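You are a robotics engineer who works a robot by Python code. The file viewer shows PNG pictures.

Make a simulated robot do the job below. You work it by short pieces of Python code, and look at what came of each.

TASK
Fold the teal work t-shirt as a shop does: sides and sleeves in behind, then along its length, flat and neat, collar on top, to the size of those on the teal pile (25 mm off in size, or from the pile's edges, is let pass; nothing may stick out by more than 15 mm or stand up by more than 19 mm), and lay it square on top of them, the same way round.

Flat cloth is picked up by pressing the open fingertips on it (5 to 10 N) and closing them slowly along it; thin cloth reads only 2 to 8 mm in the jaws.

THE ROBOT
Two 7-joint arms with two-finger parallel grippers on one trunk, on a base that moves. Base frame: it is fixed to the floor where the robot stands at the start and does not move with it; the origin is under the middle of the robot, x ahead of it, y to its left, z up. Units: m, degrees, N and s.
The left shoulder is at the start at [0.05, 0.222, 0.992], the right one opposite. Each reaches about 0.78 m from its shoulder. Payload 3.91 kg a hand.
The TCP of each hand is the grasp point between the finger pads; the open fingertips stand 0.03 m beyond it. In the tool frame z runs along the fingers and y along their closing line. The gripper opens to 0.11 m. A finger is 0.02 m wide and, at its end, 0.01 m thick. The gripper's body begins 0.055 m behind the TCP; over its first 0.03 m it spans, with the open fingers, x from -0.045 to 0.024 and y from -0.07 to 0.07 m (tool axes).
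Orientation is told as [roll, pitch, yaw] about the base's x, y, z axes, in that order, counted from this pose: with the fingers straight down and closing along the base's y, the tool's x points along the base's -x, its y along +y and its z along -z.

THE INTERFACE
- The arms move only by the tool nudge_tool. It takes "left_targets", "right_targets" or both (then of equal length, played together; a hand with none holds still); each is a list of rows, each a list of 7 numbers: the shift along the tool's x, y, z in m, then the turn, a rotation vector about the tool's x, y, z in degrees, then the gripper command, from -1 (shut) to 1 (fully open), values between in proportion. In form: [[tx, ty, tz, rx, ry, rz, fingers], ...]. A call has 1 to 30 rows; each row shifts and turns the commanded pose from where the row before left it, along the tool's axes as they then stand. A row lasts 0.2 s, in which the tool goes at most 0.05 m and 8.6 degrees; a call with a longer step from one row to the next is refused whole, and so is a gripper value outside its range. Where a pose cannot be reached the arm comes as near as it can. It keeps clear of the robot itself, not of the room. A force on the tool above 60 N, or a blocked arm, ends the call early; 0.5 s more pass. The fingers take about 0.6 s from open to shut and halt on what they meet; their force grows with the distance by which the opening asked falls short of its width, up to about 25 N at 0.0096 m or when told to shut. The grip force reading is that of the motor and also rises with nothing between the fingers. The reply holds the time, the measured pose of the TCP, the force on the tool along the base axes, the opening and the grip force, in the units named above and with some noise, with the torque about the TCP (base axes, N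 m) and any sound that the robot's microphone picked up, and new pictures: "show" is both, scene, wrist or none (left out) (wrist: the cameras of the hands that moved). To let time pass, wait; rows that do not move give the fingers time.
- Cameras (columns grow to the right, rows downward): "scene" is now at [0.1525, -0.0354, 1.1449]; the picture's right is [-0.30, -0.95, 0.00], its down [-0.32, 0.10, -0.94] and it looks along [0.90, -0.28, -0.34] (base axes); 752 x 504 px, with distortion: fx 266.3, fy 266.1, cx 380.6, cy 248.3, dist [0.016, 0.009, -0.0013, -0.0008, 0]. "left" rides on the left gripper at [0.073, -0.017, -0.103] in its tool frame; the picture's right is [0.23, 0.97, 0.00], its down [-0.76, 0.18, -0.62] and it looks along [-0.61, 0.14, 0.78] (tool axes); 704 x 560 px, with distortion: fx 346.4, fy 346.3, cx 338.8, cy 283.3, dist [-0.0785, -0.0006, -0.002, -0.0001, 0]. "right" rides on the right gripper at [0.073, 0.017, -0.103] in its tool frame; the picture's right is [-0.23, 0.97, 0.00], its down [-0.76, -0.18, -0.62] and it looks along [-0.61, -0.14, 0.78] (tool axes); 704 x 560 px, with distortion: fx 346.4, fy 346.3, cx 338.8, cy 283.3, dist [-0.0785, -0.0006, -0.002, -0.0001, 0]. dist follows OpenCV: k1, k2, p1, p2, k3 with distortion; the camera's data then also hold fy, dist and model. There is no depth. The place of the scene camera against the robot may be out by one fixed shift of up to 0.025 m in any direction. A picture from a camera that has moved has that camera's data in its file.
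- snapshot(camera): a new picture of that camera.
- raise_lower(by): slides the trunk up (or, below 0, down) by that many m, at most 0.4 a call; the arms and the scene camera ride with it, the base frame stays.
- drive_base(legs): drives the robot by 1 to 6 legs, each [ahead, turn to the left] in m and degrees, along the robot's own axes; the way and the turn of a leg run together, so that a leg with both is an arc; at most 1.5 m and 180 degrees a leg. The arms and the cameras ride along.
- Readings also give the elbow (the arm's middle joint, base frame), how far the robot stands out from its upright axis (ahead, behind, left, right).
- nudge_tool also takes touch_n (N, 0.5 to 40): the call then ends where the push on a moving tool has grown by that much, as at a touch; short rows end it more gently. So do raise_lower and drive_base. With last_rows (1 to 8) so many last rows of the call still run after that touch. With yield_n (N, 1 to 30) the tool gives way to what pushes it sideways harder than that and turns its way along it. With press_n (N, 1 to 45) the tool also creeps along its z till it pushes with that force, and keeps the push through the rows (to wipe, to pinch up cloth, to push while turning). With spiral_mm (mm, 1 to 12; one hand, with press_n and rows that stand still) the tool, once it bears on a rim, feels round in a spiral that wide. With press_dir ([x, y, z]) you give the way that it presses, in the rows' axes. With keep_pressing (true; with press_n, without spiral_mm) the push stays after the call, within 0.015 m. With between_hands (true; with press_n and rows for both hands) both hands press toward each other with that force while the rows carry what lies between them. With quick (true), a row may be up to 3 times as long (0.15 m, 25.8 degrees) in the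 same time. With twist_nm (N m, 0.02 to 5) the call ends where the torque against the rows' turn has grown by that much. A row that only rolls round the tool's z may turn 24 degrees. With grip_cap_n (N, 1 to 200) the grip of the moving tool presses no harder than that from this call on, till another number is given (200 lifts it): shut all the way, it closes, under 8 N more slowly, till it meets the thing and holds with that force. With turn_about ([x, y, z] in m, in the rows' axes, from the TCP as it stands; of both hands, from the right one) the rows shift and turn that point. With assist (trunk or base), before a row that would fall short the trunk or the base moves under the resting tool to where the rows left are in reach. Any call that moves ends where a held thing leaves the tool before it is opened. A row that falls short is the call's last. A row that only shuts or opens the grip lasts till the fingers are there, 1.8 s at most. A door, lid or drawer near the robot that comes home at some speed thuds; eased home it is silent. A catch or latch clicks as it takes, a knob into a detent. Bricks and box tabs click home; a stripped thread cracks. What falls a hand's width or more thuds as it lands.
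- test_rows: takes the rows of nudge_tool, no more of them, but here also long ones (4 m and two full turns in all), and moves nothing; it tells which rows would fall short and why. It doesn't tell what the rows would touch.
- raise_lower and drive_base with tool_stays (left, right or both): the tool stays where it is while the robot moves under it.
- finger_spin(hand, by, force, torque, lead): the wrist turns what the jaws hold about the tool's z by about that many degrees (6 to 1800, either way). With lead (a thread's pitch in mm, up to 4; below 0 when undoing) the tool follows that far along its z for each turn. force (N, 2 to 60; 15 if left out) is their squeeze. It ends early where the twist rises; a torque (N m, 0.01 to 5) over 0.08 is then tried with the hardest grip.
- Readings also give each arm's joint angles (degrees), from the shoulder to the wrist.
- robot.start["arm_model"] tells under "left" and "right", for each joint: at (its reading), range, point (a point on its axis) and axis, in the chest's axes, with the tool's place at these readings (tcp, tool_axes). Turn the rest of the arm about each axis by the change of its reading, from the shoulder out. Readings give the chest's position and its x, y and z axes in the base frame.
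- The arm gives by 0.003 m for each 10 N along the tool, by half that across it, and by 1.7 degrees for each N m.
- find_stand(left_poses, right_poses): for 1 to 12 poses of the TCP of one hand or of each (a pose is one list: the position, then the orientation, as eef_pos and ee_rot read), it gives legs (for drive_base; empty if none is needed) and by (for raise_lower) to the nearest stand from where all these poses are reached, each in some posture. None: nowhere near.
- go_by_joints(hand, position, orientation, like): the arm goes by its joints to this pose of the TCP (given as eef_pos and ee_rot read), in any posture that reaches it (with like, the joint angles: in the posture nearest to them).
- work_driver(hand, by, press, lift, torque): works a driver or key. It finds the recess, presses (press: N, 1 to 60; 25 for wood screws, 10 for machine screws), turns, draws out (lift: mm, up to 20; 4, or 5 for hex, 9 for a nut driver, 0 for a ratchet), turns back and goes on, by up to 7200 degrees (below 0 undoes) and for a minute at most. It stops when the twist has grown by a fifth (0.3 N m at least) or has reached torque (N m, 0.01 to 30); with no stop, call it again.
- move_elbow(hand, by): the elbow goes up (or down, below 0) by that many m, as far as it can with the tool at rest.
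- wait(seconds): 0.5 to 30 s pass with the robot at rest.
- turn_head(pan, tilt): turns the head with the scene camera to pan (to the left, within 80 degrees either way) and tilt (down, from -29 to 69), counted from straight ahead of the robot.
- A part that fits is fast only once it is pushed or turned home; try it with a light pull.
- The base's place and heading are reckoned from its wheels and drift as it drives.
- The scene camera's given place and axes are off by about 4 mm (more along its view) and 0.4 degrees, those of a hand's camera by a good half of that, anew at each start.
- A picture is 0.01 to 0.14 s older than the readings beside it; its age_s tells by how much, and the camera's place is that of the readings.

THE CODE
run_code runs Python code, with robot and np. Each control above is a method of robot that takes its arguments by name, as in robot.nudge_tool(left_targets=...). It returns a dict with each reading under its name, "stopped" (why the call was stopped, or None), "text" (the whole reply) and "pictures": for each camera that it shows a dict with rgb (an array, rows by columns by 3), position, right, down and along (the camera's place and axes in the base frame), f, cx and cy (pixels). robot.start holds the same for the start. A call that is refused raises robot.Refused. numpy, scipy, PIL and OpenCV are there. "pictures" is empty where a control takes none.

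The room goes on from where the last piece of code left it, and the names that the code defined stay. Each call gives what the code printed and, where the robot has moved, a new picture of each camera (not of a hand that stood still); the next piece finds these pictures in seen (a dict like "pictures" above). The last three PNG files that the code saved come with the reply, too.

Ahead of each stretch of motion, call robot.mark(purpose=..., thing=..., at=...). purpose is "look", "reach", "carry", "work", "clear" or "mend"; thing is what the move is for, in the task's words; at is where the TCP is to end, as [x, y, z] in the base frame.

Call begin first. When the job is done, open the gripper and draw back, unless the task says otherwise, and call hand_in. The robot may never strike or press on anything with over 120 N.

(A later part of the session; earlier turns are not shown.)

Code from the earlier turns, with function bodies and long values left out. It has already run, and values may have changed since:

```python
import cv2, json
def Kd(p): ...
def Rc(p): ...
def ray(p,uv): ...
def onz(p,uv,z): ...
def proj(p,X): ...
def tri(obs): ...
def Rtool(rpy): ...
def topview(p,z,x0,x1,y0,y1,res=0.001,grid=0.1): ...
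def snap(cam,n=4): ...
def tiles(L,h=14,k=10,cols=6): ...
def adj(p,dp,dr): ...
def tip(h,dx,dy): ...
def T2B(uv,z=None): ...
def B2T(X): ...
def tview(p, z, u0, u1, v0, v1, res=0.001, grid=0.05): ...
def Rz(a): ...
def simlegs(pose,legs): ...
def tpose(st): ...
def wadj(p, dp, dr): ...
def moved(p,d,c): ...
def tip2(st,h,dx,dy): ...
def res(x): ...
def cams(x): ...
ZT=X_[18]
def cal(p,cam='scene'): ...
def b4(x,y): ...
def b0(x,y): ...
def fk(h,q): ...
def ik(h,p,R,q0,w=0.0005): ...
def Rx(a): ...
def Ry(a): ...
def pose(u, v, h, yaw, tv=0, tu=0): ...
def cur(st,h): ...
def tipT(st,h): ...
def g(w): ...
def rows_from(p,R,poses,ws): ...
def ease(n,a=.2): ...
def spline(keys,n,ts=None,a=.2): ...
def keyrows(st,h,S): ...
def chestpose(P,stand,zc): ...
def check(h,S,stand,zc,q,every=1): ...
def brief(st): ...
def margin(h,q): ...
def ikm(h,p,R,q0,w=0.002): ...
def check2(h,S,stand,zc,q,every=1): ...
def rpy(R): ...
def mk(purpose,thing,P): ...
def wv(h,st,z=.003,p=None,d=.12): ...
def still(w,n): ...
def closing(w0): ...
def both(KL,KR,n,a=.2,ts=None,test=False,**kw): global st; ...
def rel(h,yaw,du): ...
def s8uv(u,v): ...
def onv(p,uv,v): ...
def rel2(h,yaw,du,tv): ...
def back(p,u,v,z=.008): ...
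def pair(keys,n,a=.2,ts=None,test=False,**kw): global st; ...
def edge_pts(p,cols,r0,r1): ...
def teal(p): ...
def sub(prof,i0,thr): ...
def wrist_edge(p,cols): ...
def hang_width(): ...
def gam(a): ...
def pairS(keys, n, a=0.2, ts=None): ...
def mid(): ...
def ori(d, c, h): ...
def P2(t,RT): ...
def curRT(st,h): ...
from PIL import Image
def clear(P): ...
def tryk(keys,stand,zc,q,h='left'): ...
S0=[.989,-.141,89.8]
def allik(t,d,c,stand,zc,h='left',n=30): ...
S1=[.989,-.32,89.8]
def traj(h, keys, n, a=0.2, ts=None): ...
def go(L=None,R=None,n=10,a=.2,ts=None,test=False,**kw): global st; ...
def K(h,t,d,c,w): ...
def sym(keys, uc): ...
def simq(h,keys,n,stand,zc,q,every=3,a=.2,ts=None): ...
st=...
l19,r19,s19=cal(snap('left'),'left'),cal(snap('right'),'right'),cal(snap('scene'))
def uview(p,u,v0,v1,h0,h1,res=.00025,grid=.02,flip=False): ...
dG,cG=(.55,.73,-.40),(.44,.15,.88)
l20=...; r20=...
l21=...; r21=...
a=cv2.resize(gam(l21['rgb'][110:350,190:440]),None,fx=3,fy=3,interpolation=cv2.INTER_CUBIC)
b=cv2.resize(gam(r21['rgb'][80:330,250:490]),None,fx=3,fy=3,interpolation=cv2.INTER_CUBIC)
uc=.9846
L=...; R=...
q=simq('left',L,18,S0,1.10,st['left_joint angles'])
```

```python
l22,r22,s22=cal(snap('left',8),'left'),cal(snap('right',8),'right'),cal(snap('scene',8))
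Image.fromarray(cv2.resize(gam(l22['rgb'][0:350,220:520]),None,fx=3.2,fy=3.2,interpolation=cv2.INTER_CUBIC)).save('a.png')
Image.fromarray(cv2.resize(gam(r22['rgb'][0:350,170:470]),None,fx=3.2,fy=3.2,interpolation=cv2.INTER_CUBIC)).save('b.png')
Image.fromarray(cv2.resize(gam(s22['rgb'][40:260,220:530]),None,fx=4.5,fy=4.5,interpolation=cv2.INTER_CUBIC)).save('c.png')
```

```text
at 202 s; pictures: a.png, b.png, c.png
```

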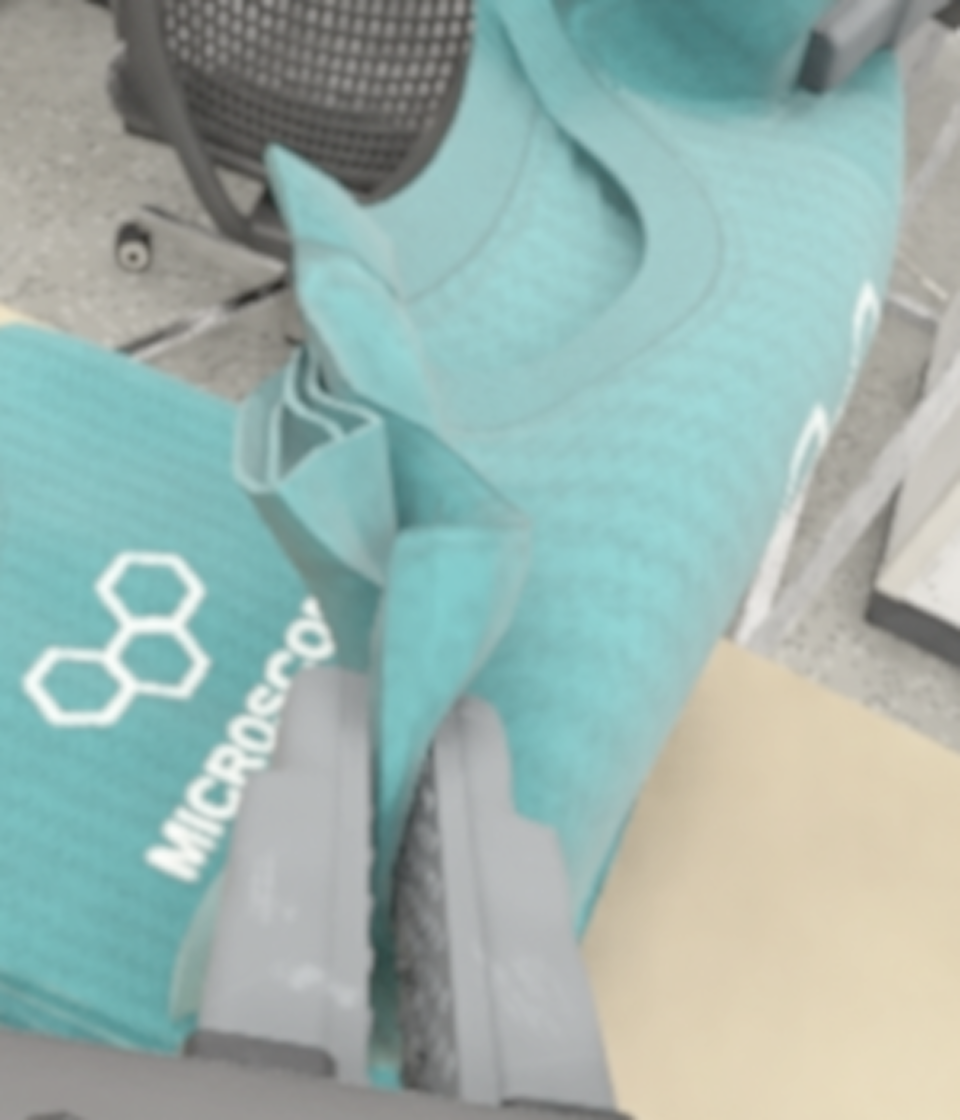

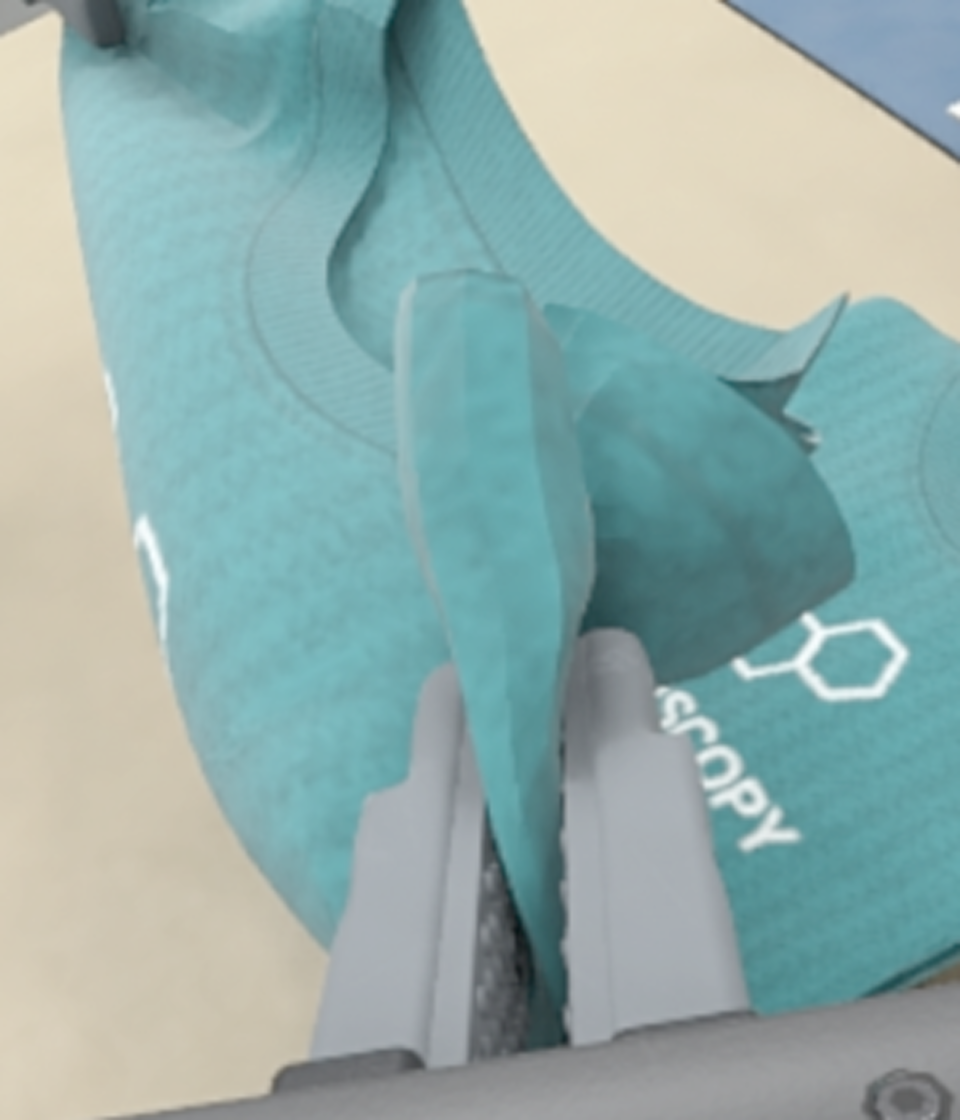

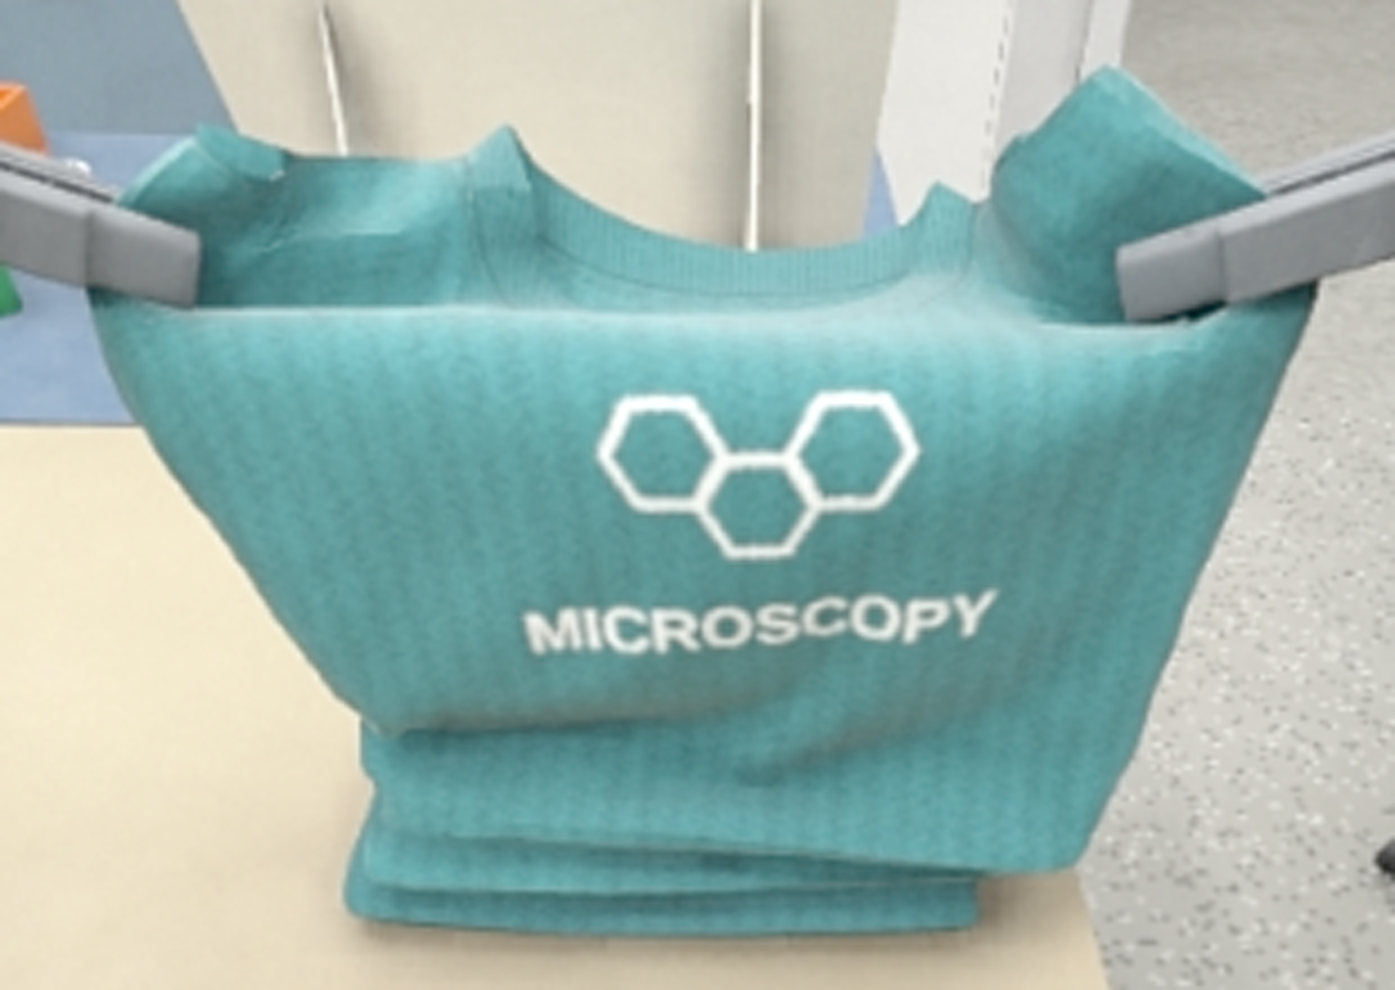

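```python
def crop(p,x0,x1,y0,y1,k=6,step=10):
    t=cv2.resize(gam(p['rgb'][y0:y1,x0:x1]),None,fx=k,fy=k,interpolation=cv2.INTER_CUBIC)
    for x in range(-(-x0//step)*step,x1,step):
        if x%(2*step)==0: cv2.putText(t,str(x),(int((x-x0+.5)*k)-12,12),0,.4,(255,0,0),1)
        for y in range(-(-y0//step)*step,y1,step): cv2.circle(t,(int((x-x0+.5)*k),int((y-y0+.5)*k)),1,(255,0,0),-1)
    for y in range(-(-y0//step)*step,y1,step): cv2.putText(t,str(y),(0,int((y-y0+.5)*k)+4),0,.4,(255,0,0),1)
    return t
Image.fromarray(np.hstack([crop(l19,290,410,65,165,4),crop(l20,270,410,100,200,4),crop(l21,245,395,125,225,4)])).save('a.png')
Image.fromarray(np.hstack([crop(r20,260,450,20,220,4),crop(r21,280,470,70,270,4)])).save('b.png')
Image.fromarray(np.hstack([crop(l22,70,330,90,340,3),crop(r22,370,620,80,330,3)])).save('c.png')
```

```text
at 202 s; pictures: a.png, b.png, c.png
```

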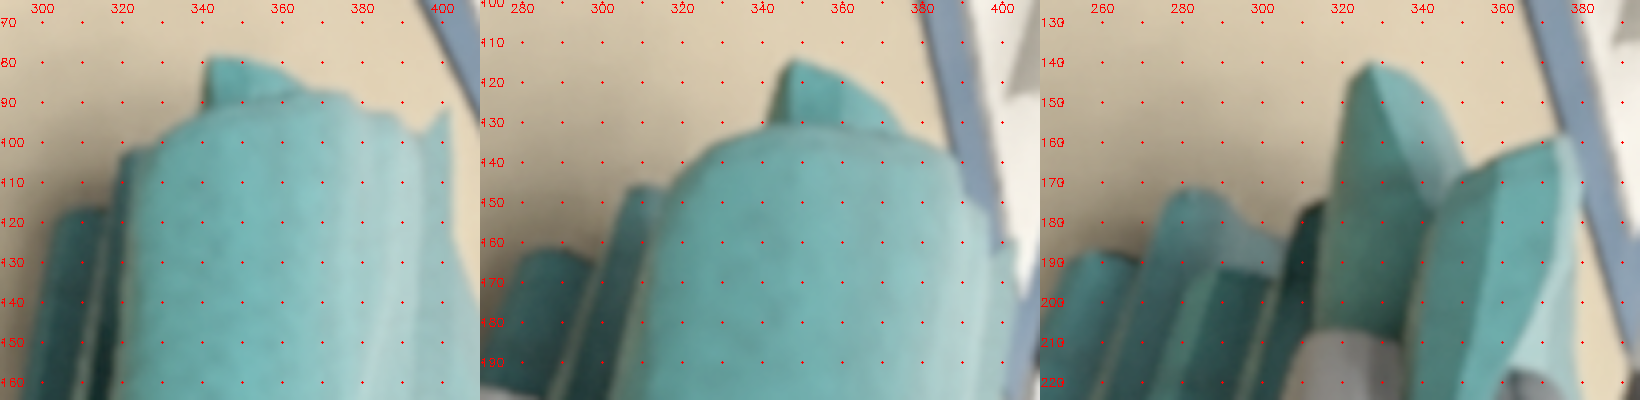

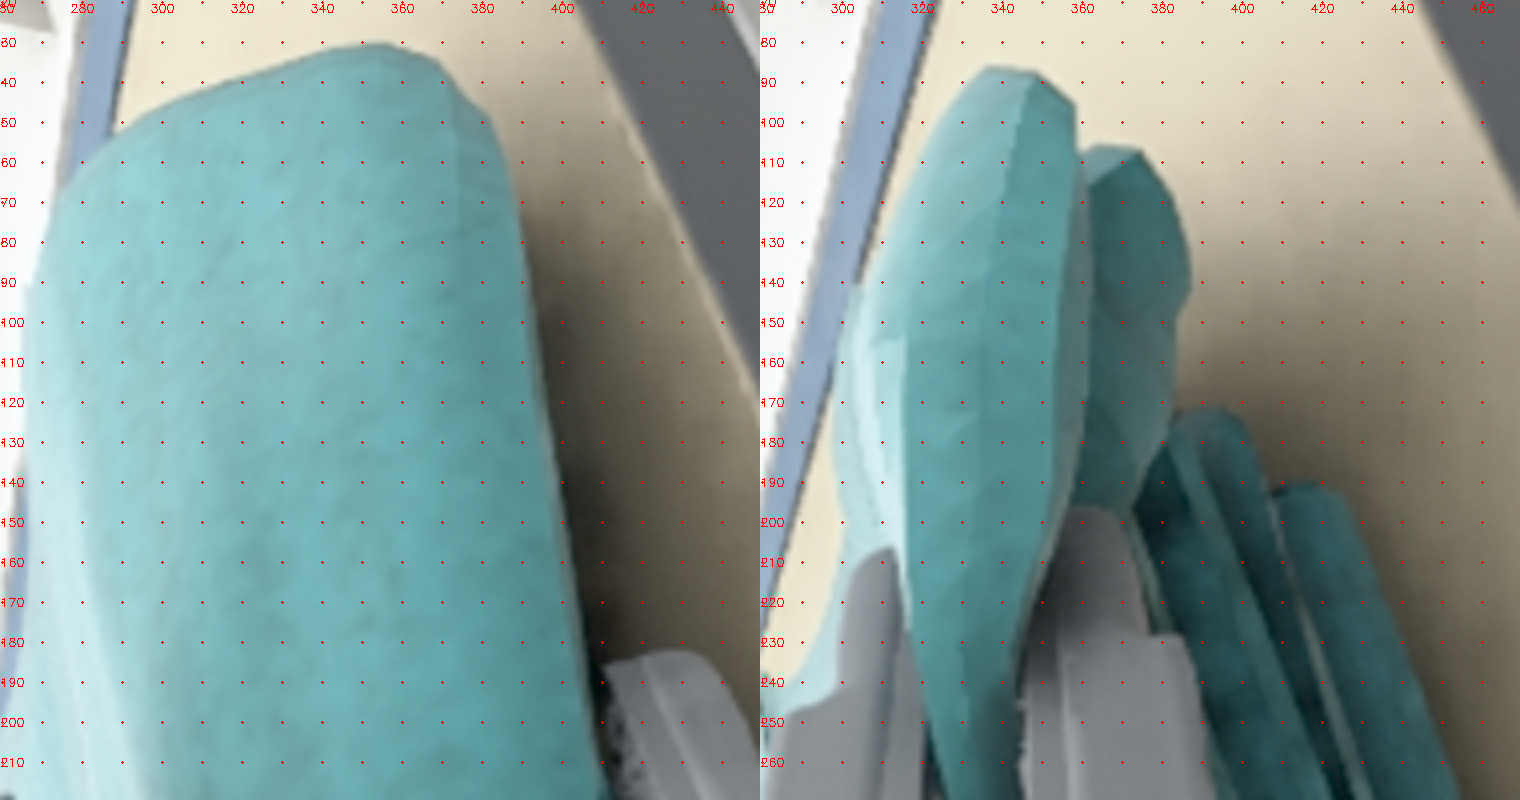

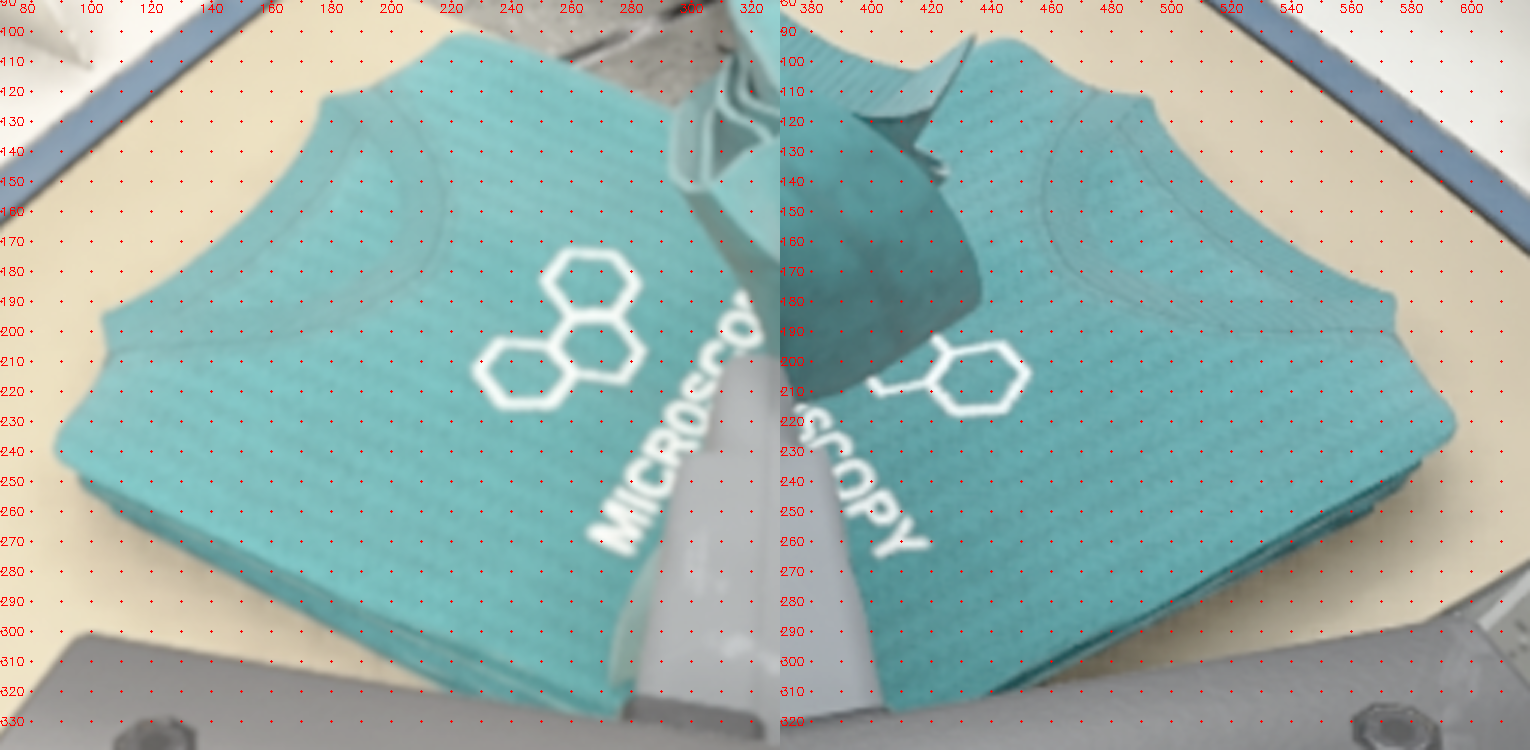

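```python
def T3(o): 
    X,e=tri(o); return np.round(B2T(X)-[0,0,ZT],4),e
print('hem L corner',T3([(l19,(342,79)),(l20,(348,114.5))]))
print('pile bottom corner',T3([(l19,(305,118)),(l20,(282,163)),(l21,(255,189))]))
print('pile 2nd',T3([(l19,(321,103)),(l20,(309,146)),(l21,(280,172))]))
print('collar tip R',T3([(l22,(177,122.5)),(r22,(574,178))]))
print('collar tip L',T3([(l22,(104,194))]+[(r22,(493,112))]) if 0 else '')
print('tips',T3([(l22,(104,194)),(r22,(493,112))]),T3([(l22,(177,122.5)),(r22,(574,178))]))
print('hex right far',T3([(l22,(257,173)),(r22,(444,194))]),T3([(l22,(274,174)),(r22,(425,196))]))
print('corner R',T3([(l22,(222,101)),(r22,(594,221))]),'corner L',T3([(l22,(88,239)),(r22,(446,93))]))
Image.fromarray(np.hstack([gam(tview(l22,ZT+.04,.8,1.17,.4,.72,.0006)),gam(tview(r22,ZT+.04,.8,1.17,.4,.72,.0006))])).save('a.png')
```

```text
hem L corner (array([0.8179, 0.6448, 0.0459]), [0.0006, 0.0006])
pile bottom corner (array([ 0.8541,  0.6394, -0.0013]), [0.0012, 0.0005, 0.0008])
pile 2nd (array([0.8447, 0.6457, 0.0169]), [0.0015, 0.0005, 0.001])
collar tip R (array([1.0517, 0.6941, 0.0191]), [0.002, 0.002])
collar tip L 
tips (array([0.9061, 0.6877, 0.02  ]), [0.002, 0.002]) (array([1.0517, 0.6941, 0.0191]), [0.002, 0.002])
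hex right far (array([1.0092, 0.5424, 0.0453]), [0.0009, 0.0009]) (array([1.0086, 0.5189, 0.0573]), [0.0002, 0.0002])
corner R (array([1.113 , 0.6615, 0.0301]), [0.0015, 0.0015]) corner L (array([0.8463, 0.6511, 0.0313]), [0.0019, 0.0019])
at 202 s; pictures: a.png
```

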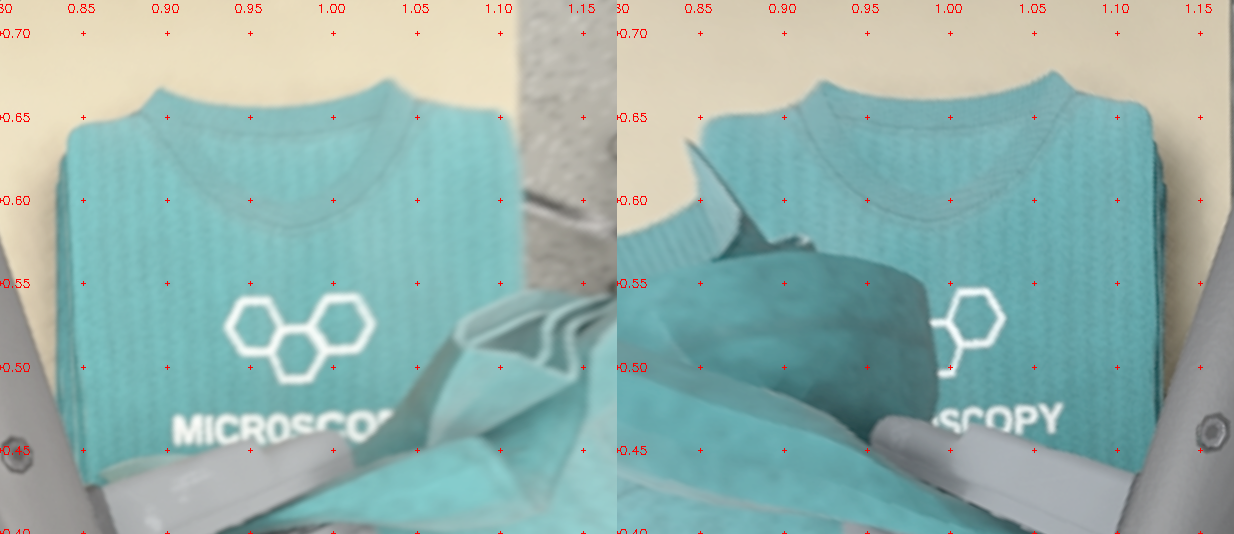

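```python
for z in (.04,.06):
    print(z,np.round(B2T(onz(s22,[(220+1075/4.5,40+865/4.5),(220+362/4.5,40+825/4.5),(220+380/4.5,40+730/4.5),(220+700/4.5,40+850/4.5)],ZT+z))[:,:2],3).tolist())
Image.fromarray(np.hstack([crop(s19,280,470,190,260,4),crop(s22,280,470,190,260,4)])).save('a.png')
Image.fromarray(np.hstack([gam(l22['rgb']),gam(r22['rgb'])])).save('b.png')
```

```text
0.04 [[1.145, 0.335], [0.854, 0.359], [0.85, 0.419], [0.994, 0.344]]
0.06 [[1.137, 0.316], [0.862, 0.338], [0.859, 0.395], [0.994, 0.325]]
at 202 s; pictures: a.png, b.png
```

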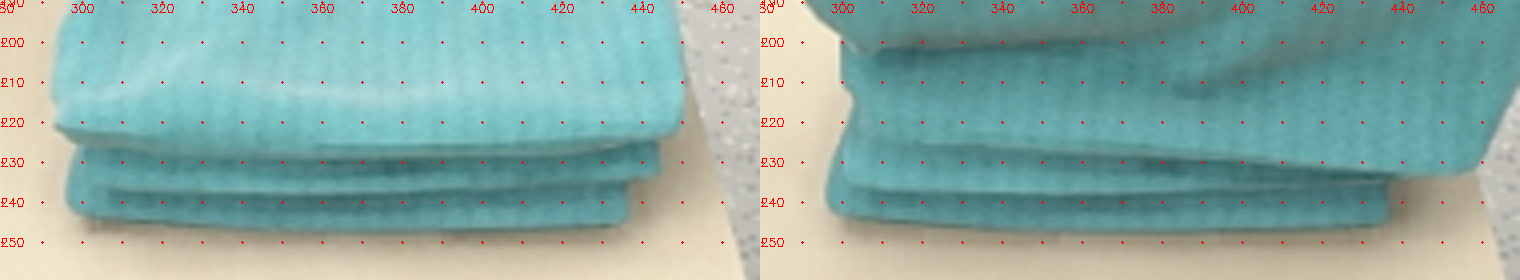

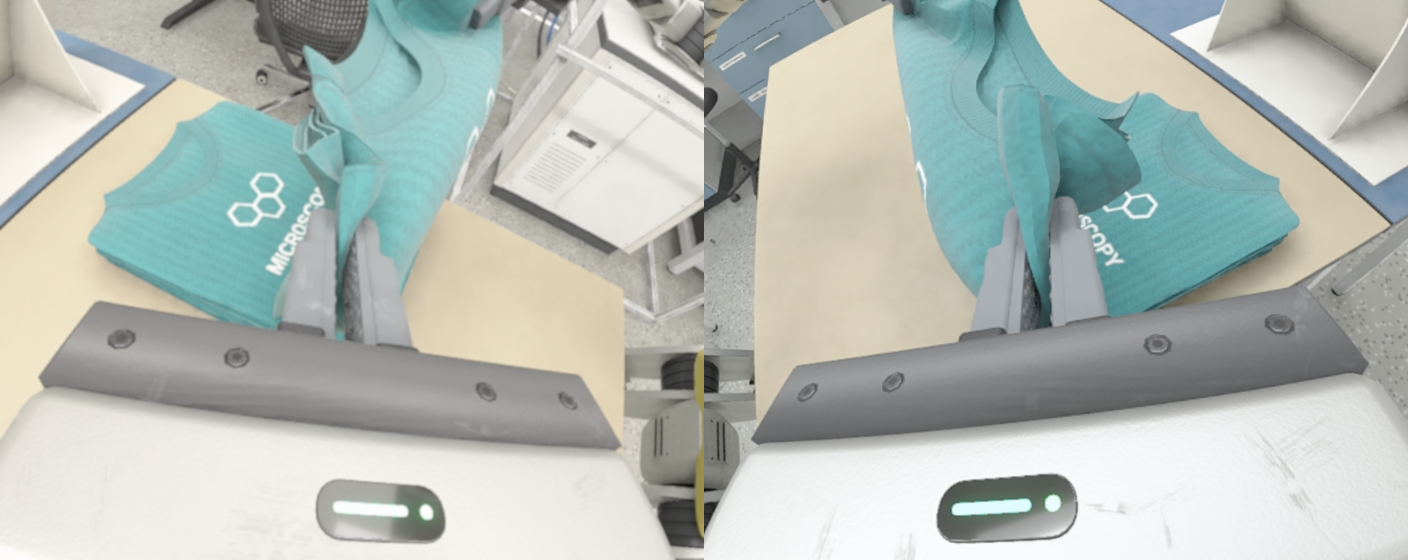

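```python
L,R=sym([(.146,.50,.212,(.77,.47,-.42),(.55,-.72,.35),0),(.146,.585,.14,(.62,.66,-.42),(.55,-.3,.75),0),(.146,.618,.078,dG,cG,0)],uc)
mk('mend','teal work t-shirt',P2(*L[-1][:2]))
go(L,R,18)
def look(n=4): return cal(snap('left',n),'left'),cal(snap('right',n),'right'),cal(snap('scene',n))
def sides(l,r,fn='a.png'):
    a=np.rot90(gam(l['rgb'][90:350,200:460]),1); b=np.rot90(gam(r['rgb'][70:330,240:500]),-1)
    Image.fromarray(np.hstack([cv2.resize(np.ascontiguousarray(x),(780,780),interpolation=cv2.INTER_CUBIC) for x in (a,b)])).save(fn)
l23,r23,s23=look(); sides(l23,r23)
Image.fromarray(gam(s23['rgb'][100:270,250:500])).resize((1250,850),Image.BICUBIC).save('b.png')
```

```text
t 205.9 stopped None stand [ 0.9893 -0.1407 89.7803] chest z 1.1012
left tip [0.836  0.6172 0.0762] F [-0.3962 -3.2408 -1.1   ] w 0.0064 2.9 [72.0, 23.7, -77.7, 38.2, -50.2, 25.8, 14.2]
right tip [1.1333 0.6187 0.077 ] F [-0.5543 -1.3794  0.1   ] w 0.0068 15.8 [72.3, 22.2, -78.0, 37.6, -50.9, 25.1, 14.8]
["left joints allow a turn about the tool's z of: [190.0, -200.0]", "right joints allow a turn about the tool's z of: [200.0, -190.0]"]
at 207 s; pictures: scene, right, left, a.png, b.png
```

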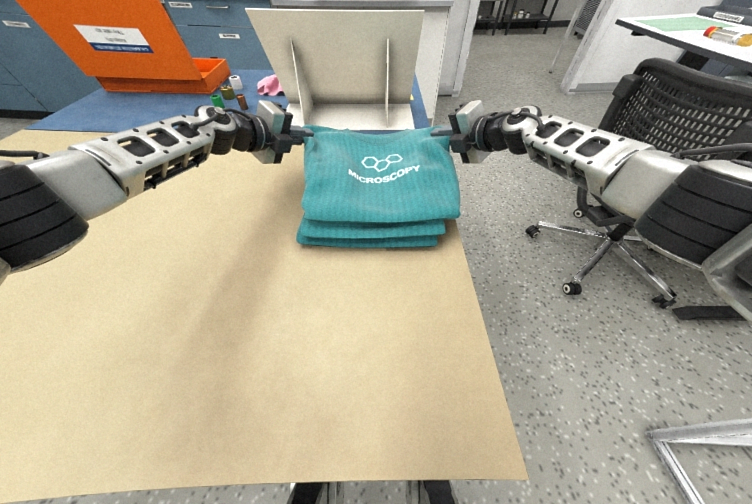

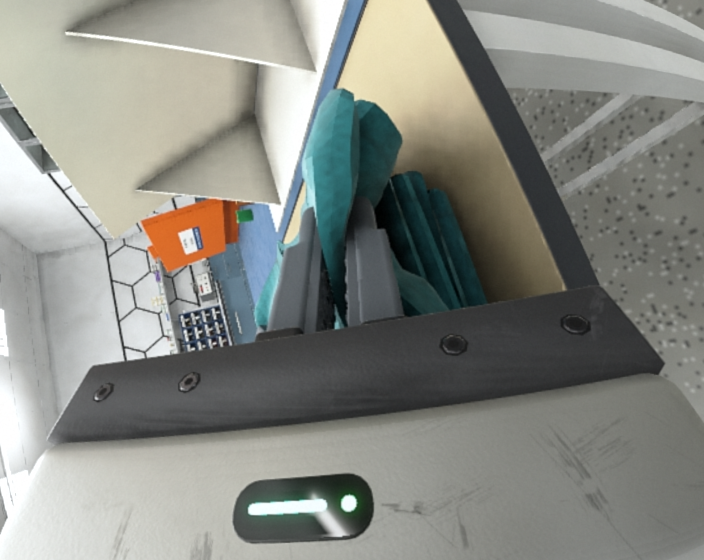

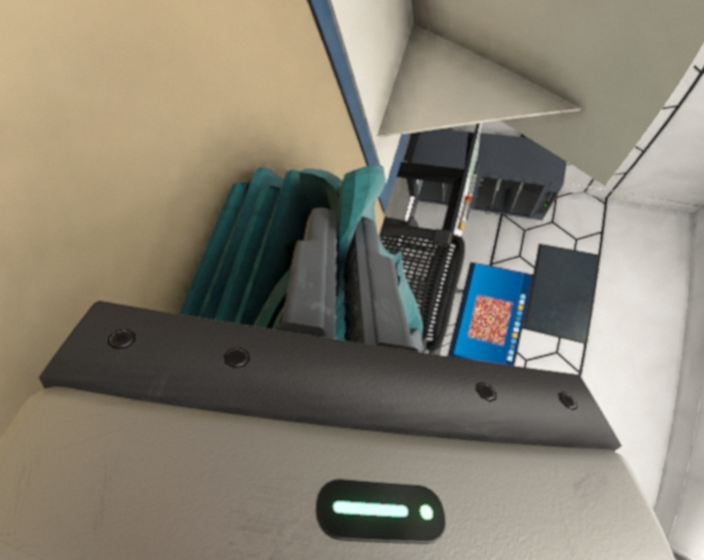

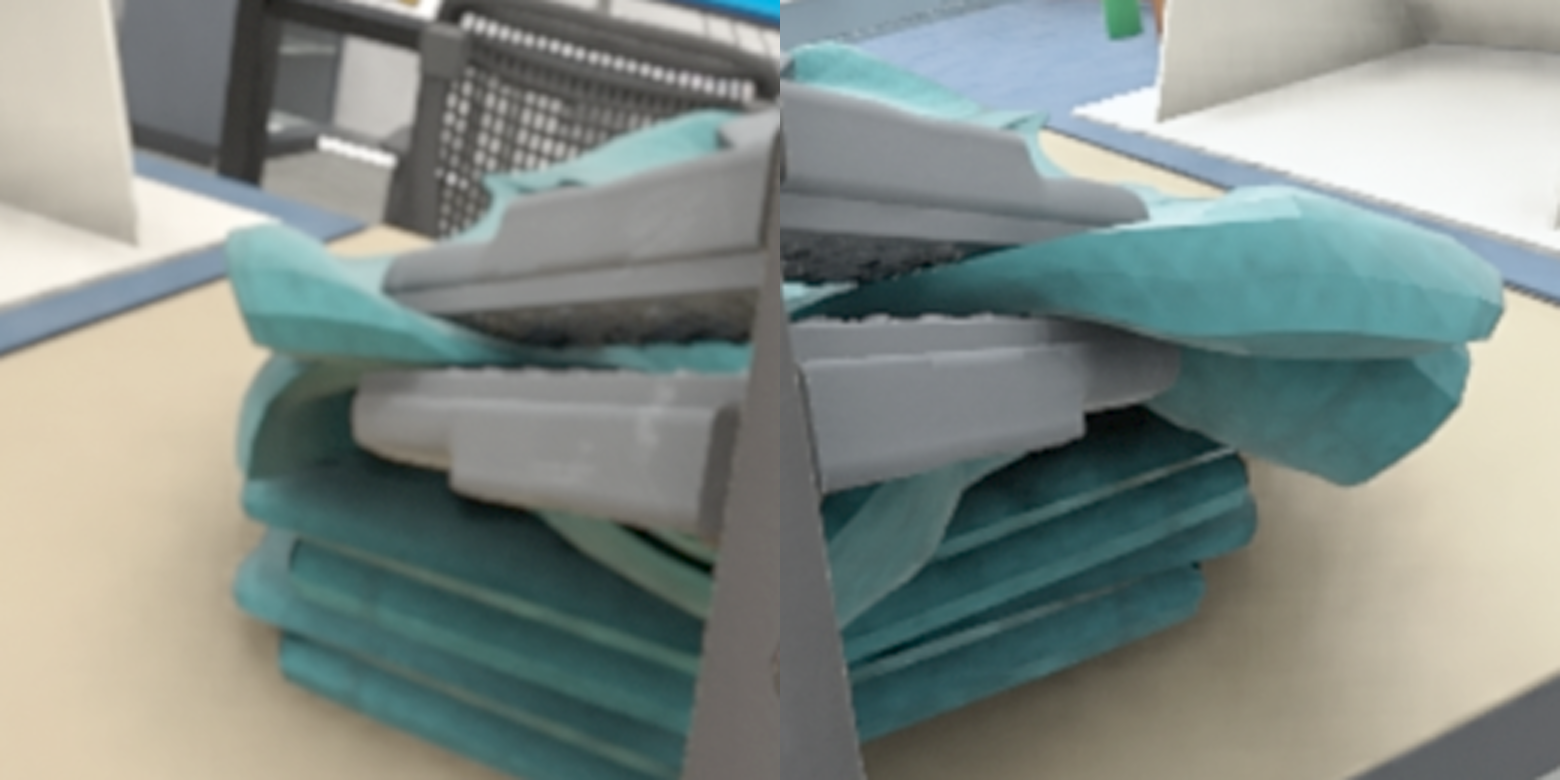

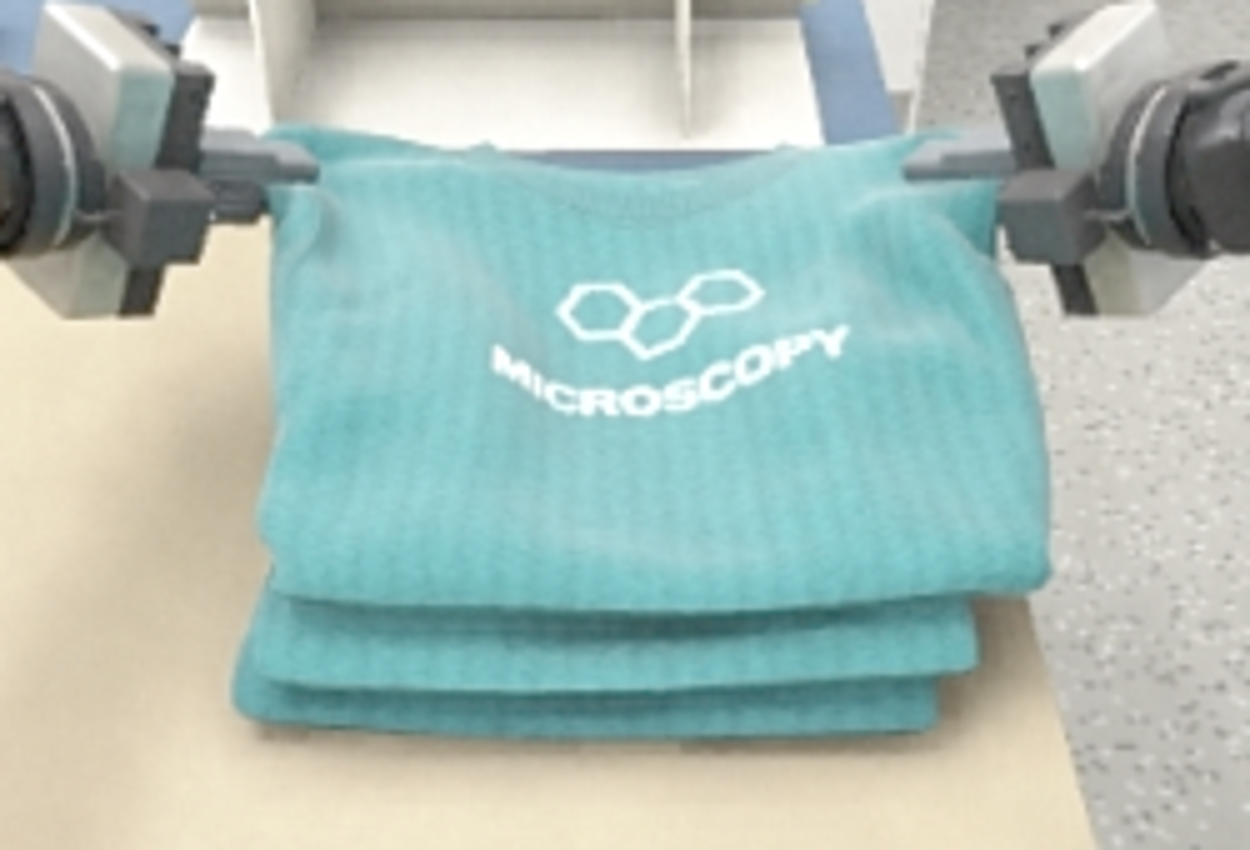

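```python
L=[K('left',(.837,.615,.072),dG,cG,.014),K('left',(.837,.615,.072),dG,cG,.014),K('left',(.829,.612,.072),dG,cG,.014),K('left',(.829,.612,.072),dG,cG,.014)]
R=[K('right',(1.133,.616,.072),dG,cG,.014),K('right',(1.133,.616,.072),dG,cG,.014),K('right',(1.144,.614,.072),dG,cG,.014),K('right',(1.144,.614,.072),dG,cG,.014)]
mk('mend','teal work t-shirt',P2(*L[-1][:2]))
go(L,R,6,a=.01,ts=[0,1,2,5,6])
l24,r24,s24=look(); sides(l24,r24)
Image.fromarray(gam(s24['rgb'][100:270,250:500])).resize((1250,850),Image.BICUBIC).save('b.png')
```

```text
t 208.9 stopped None stand [ 0.9893 -0.1407 89.7803] chest z 1.1012
left tip [0.8285 0.6126 0.0724] F [-0.6132 -1.508  -1.2   ] w 0.0143 0.0 [70.6, 25.4, -76.4, 40.2, -49.6, 25.4, 12.7]
right tip [1.1445 0.6143 0.0723] F [1.3713 0.6161 2.2   ] w 0.0139 0.2 [70.9, 23.7, -75.8, 38.0, -49.9, 26.6, 11.9]
["left joints allow a turn about the tool's z of: [190.0, -200.0]", "right joints allow a turn about the tool's z of: [200.0, -190.0]"]
at 209 s; pictures: scene, right, left, a.png, b.png
```

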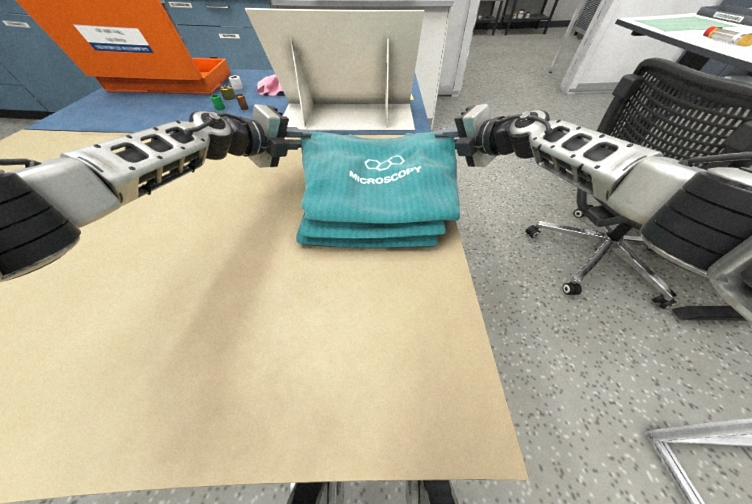

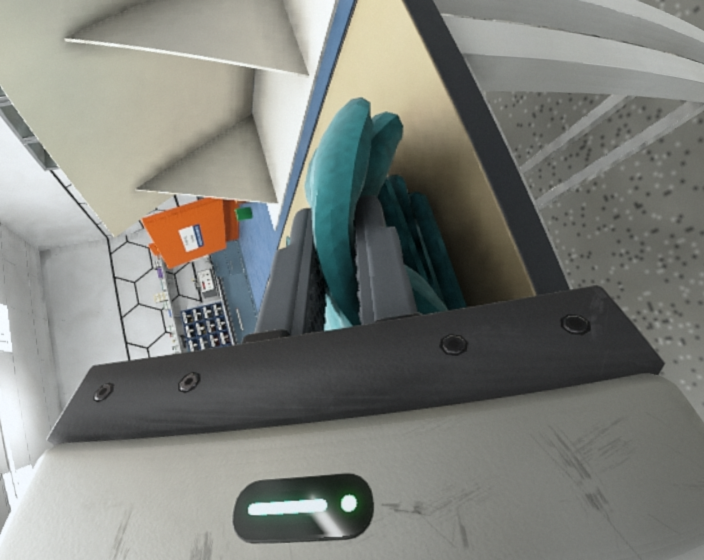

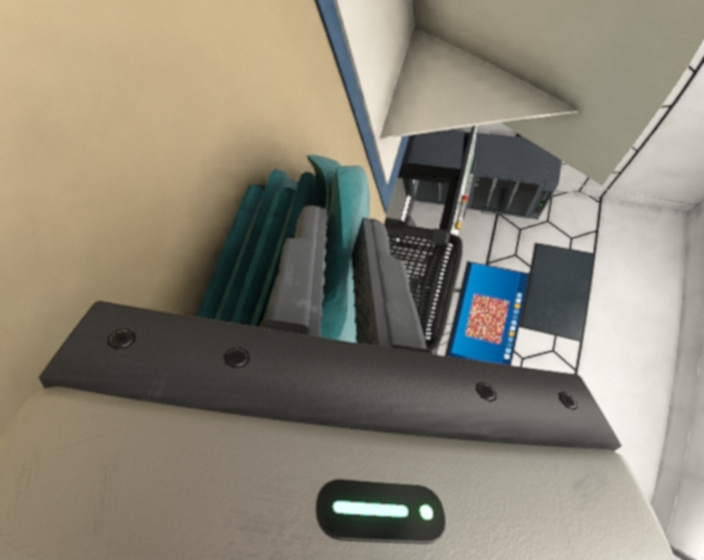

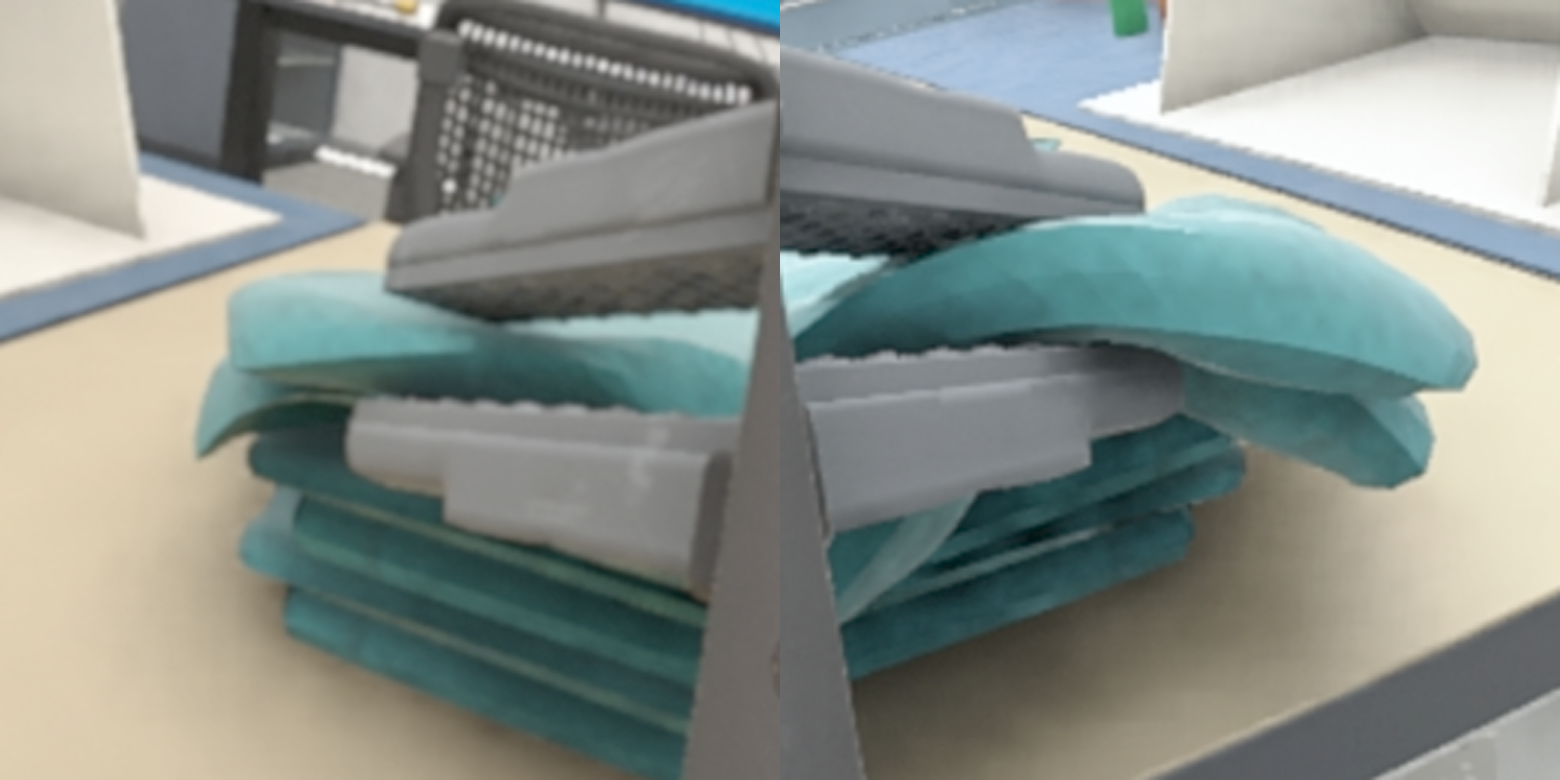

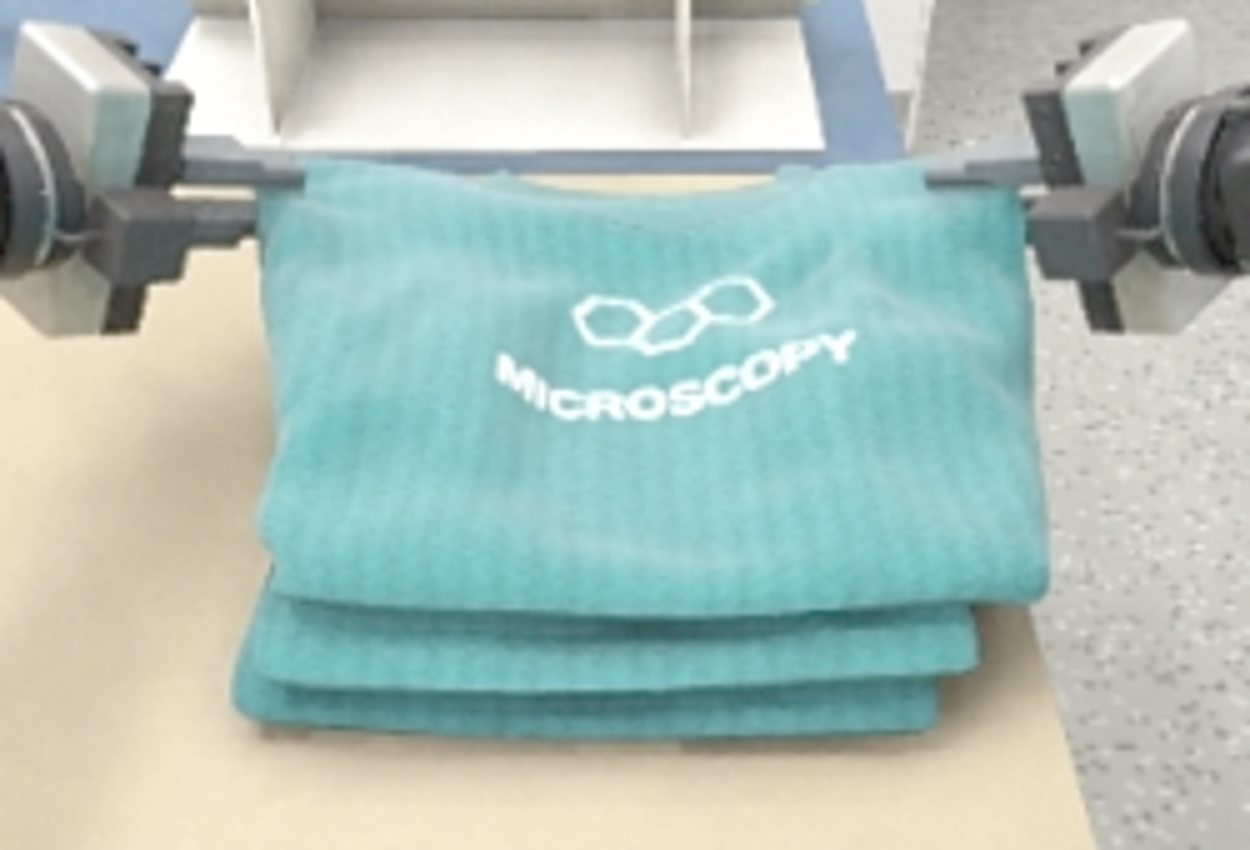

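```python
L=[K('left',(.821,.611,.074),dG,cG,.014),K('left',(.821,.611,.074),dG,cG,.014)]
R=[K('right',(1.155,.613,.074),dG,cG,.014),K('right',(1.155,.613,.074),dG,cG,.014)]
mk('mend','teal work t-shirt',P2(*L[-1][:2]))
go(L,R,3,a=.01,ts=[0,2,3])
l25,r25,s25=look(); sides(l25,r25)
Image.fromarray(gam(s25['rgb'][100:270,250:500])).resize((1250,850),Image.BICUBIC).save('b.png')
```

```text
t 209.7 stopped None stand [ 0.9893 -0.1407 89.7803] chest z 1.1012
left tip [0.8211 0.6115 0.0749] F [-0.5517 -0.525   0.1   ] w 0.0143 0.0 [70.8, 26.1, -75.9, 40.1, -49.4, 26.8, 11.8]
right tip [1.1547 0.6128 0.0738] F [1.1516 1.4946 0.    ] w 0.0139 0.1 [70.9, 25.2, -76.0, 39.3, -50.0, 26.4, 12.5]
["left joints allow a turn about the tool's z of: [190.0, -200.0]", "right joints allow a turn about the tool's z of: [200.0, -190.0]"]
at 210 s; pictures: scene, right, left, a.png, b.png
```

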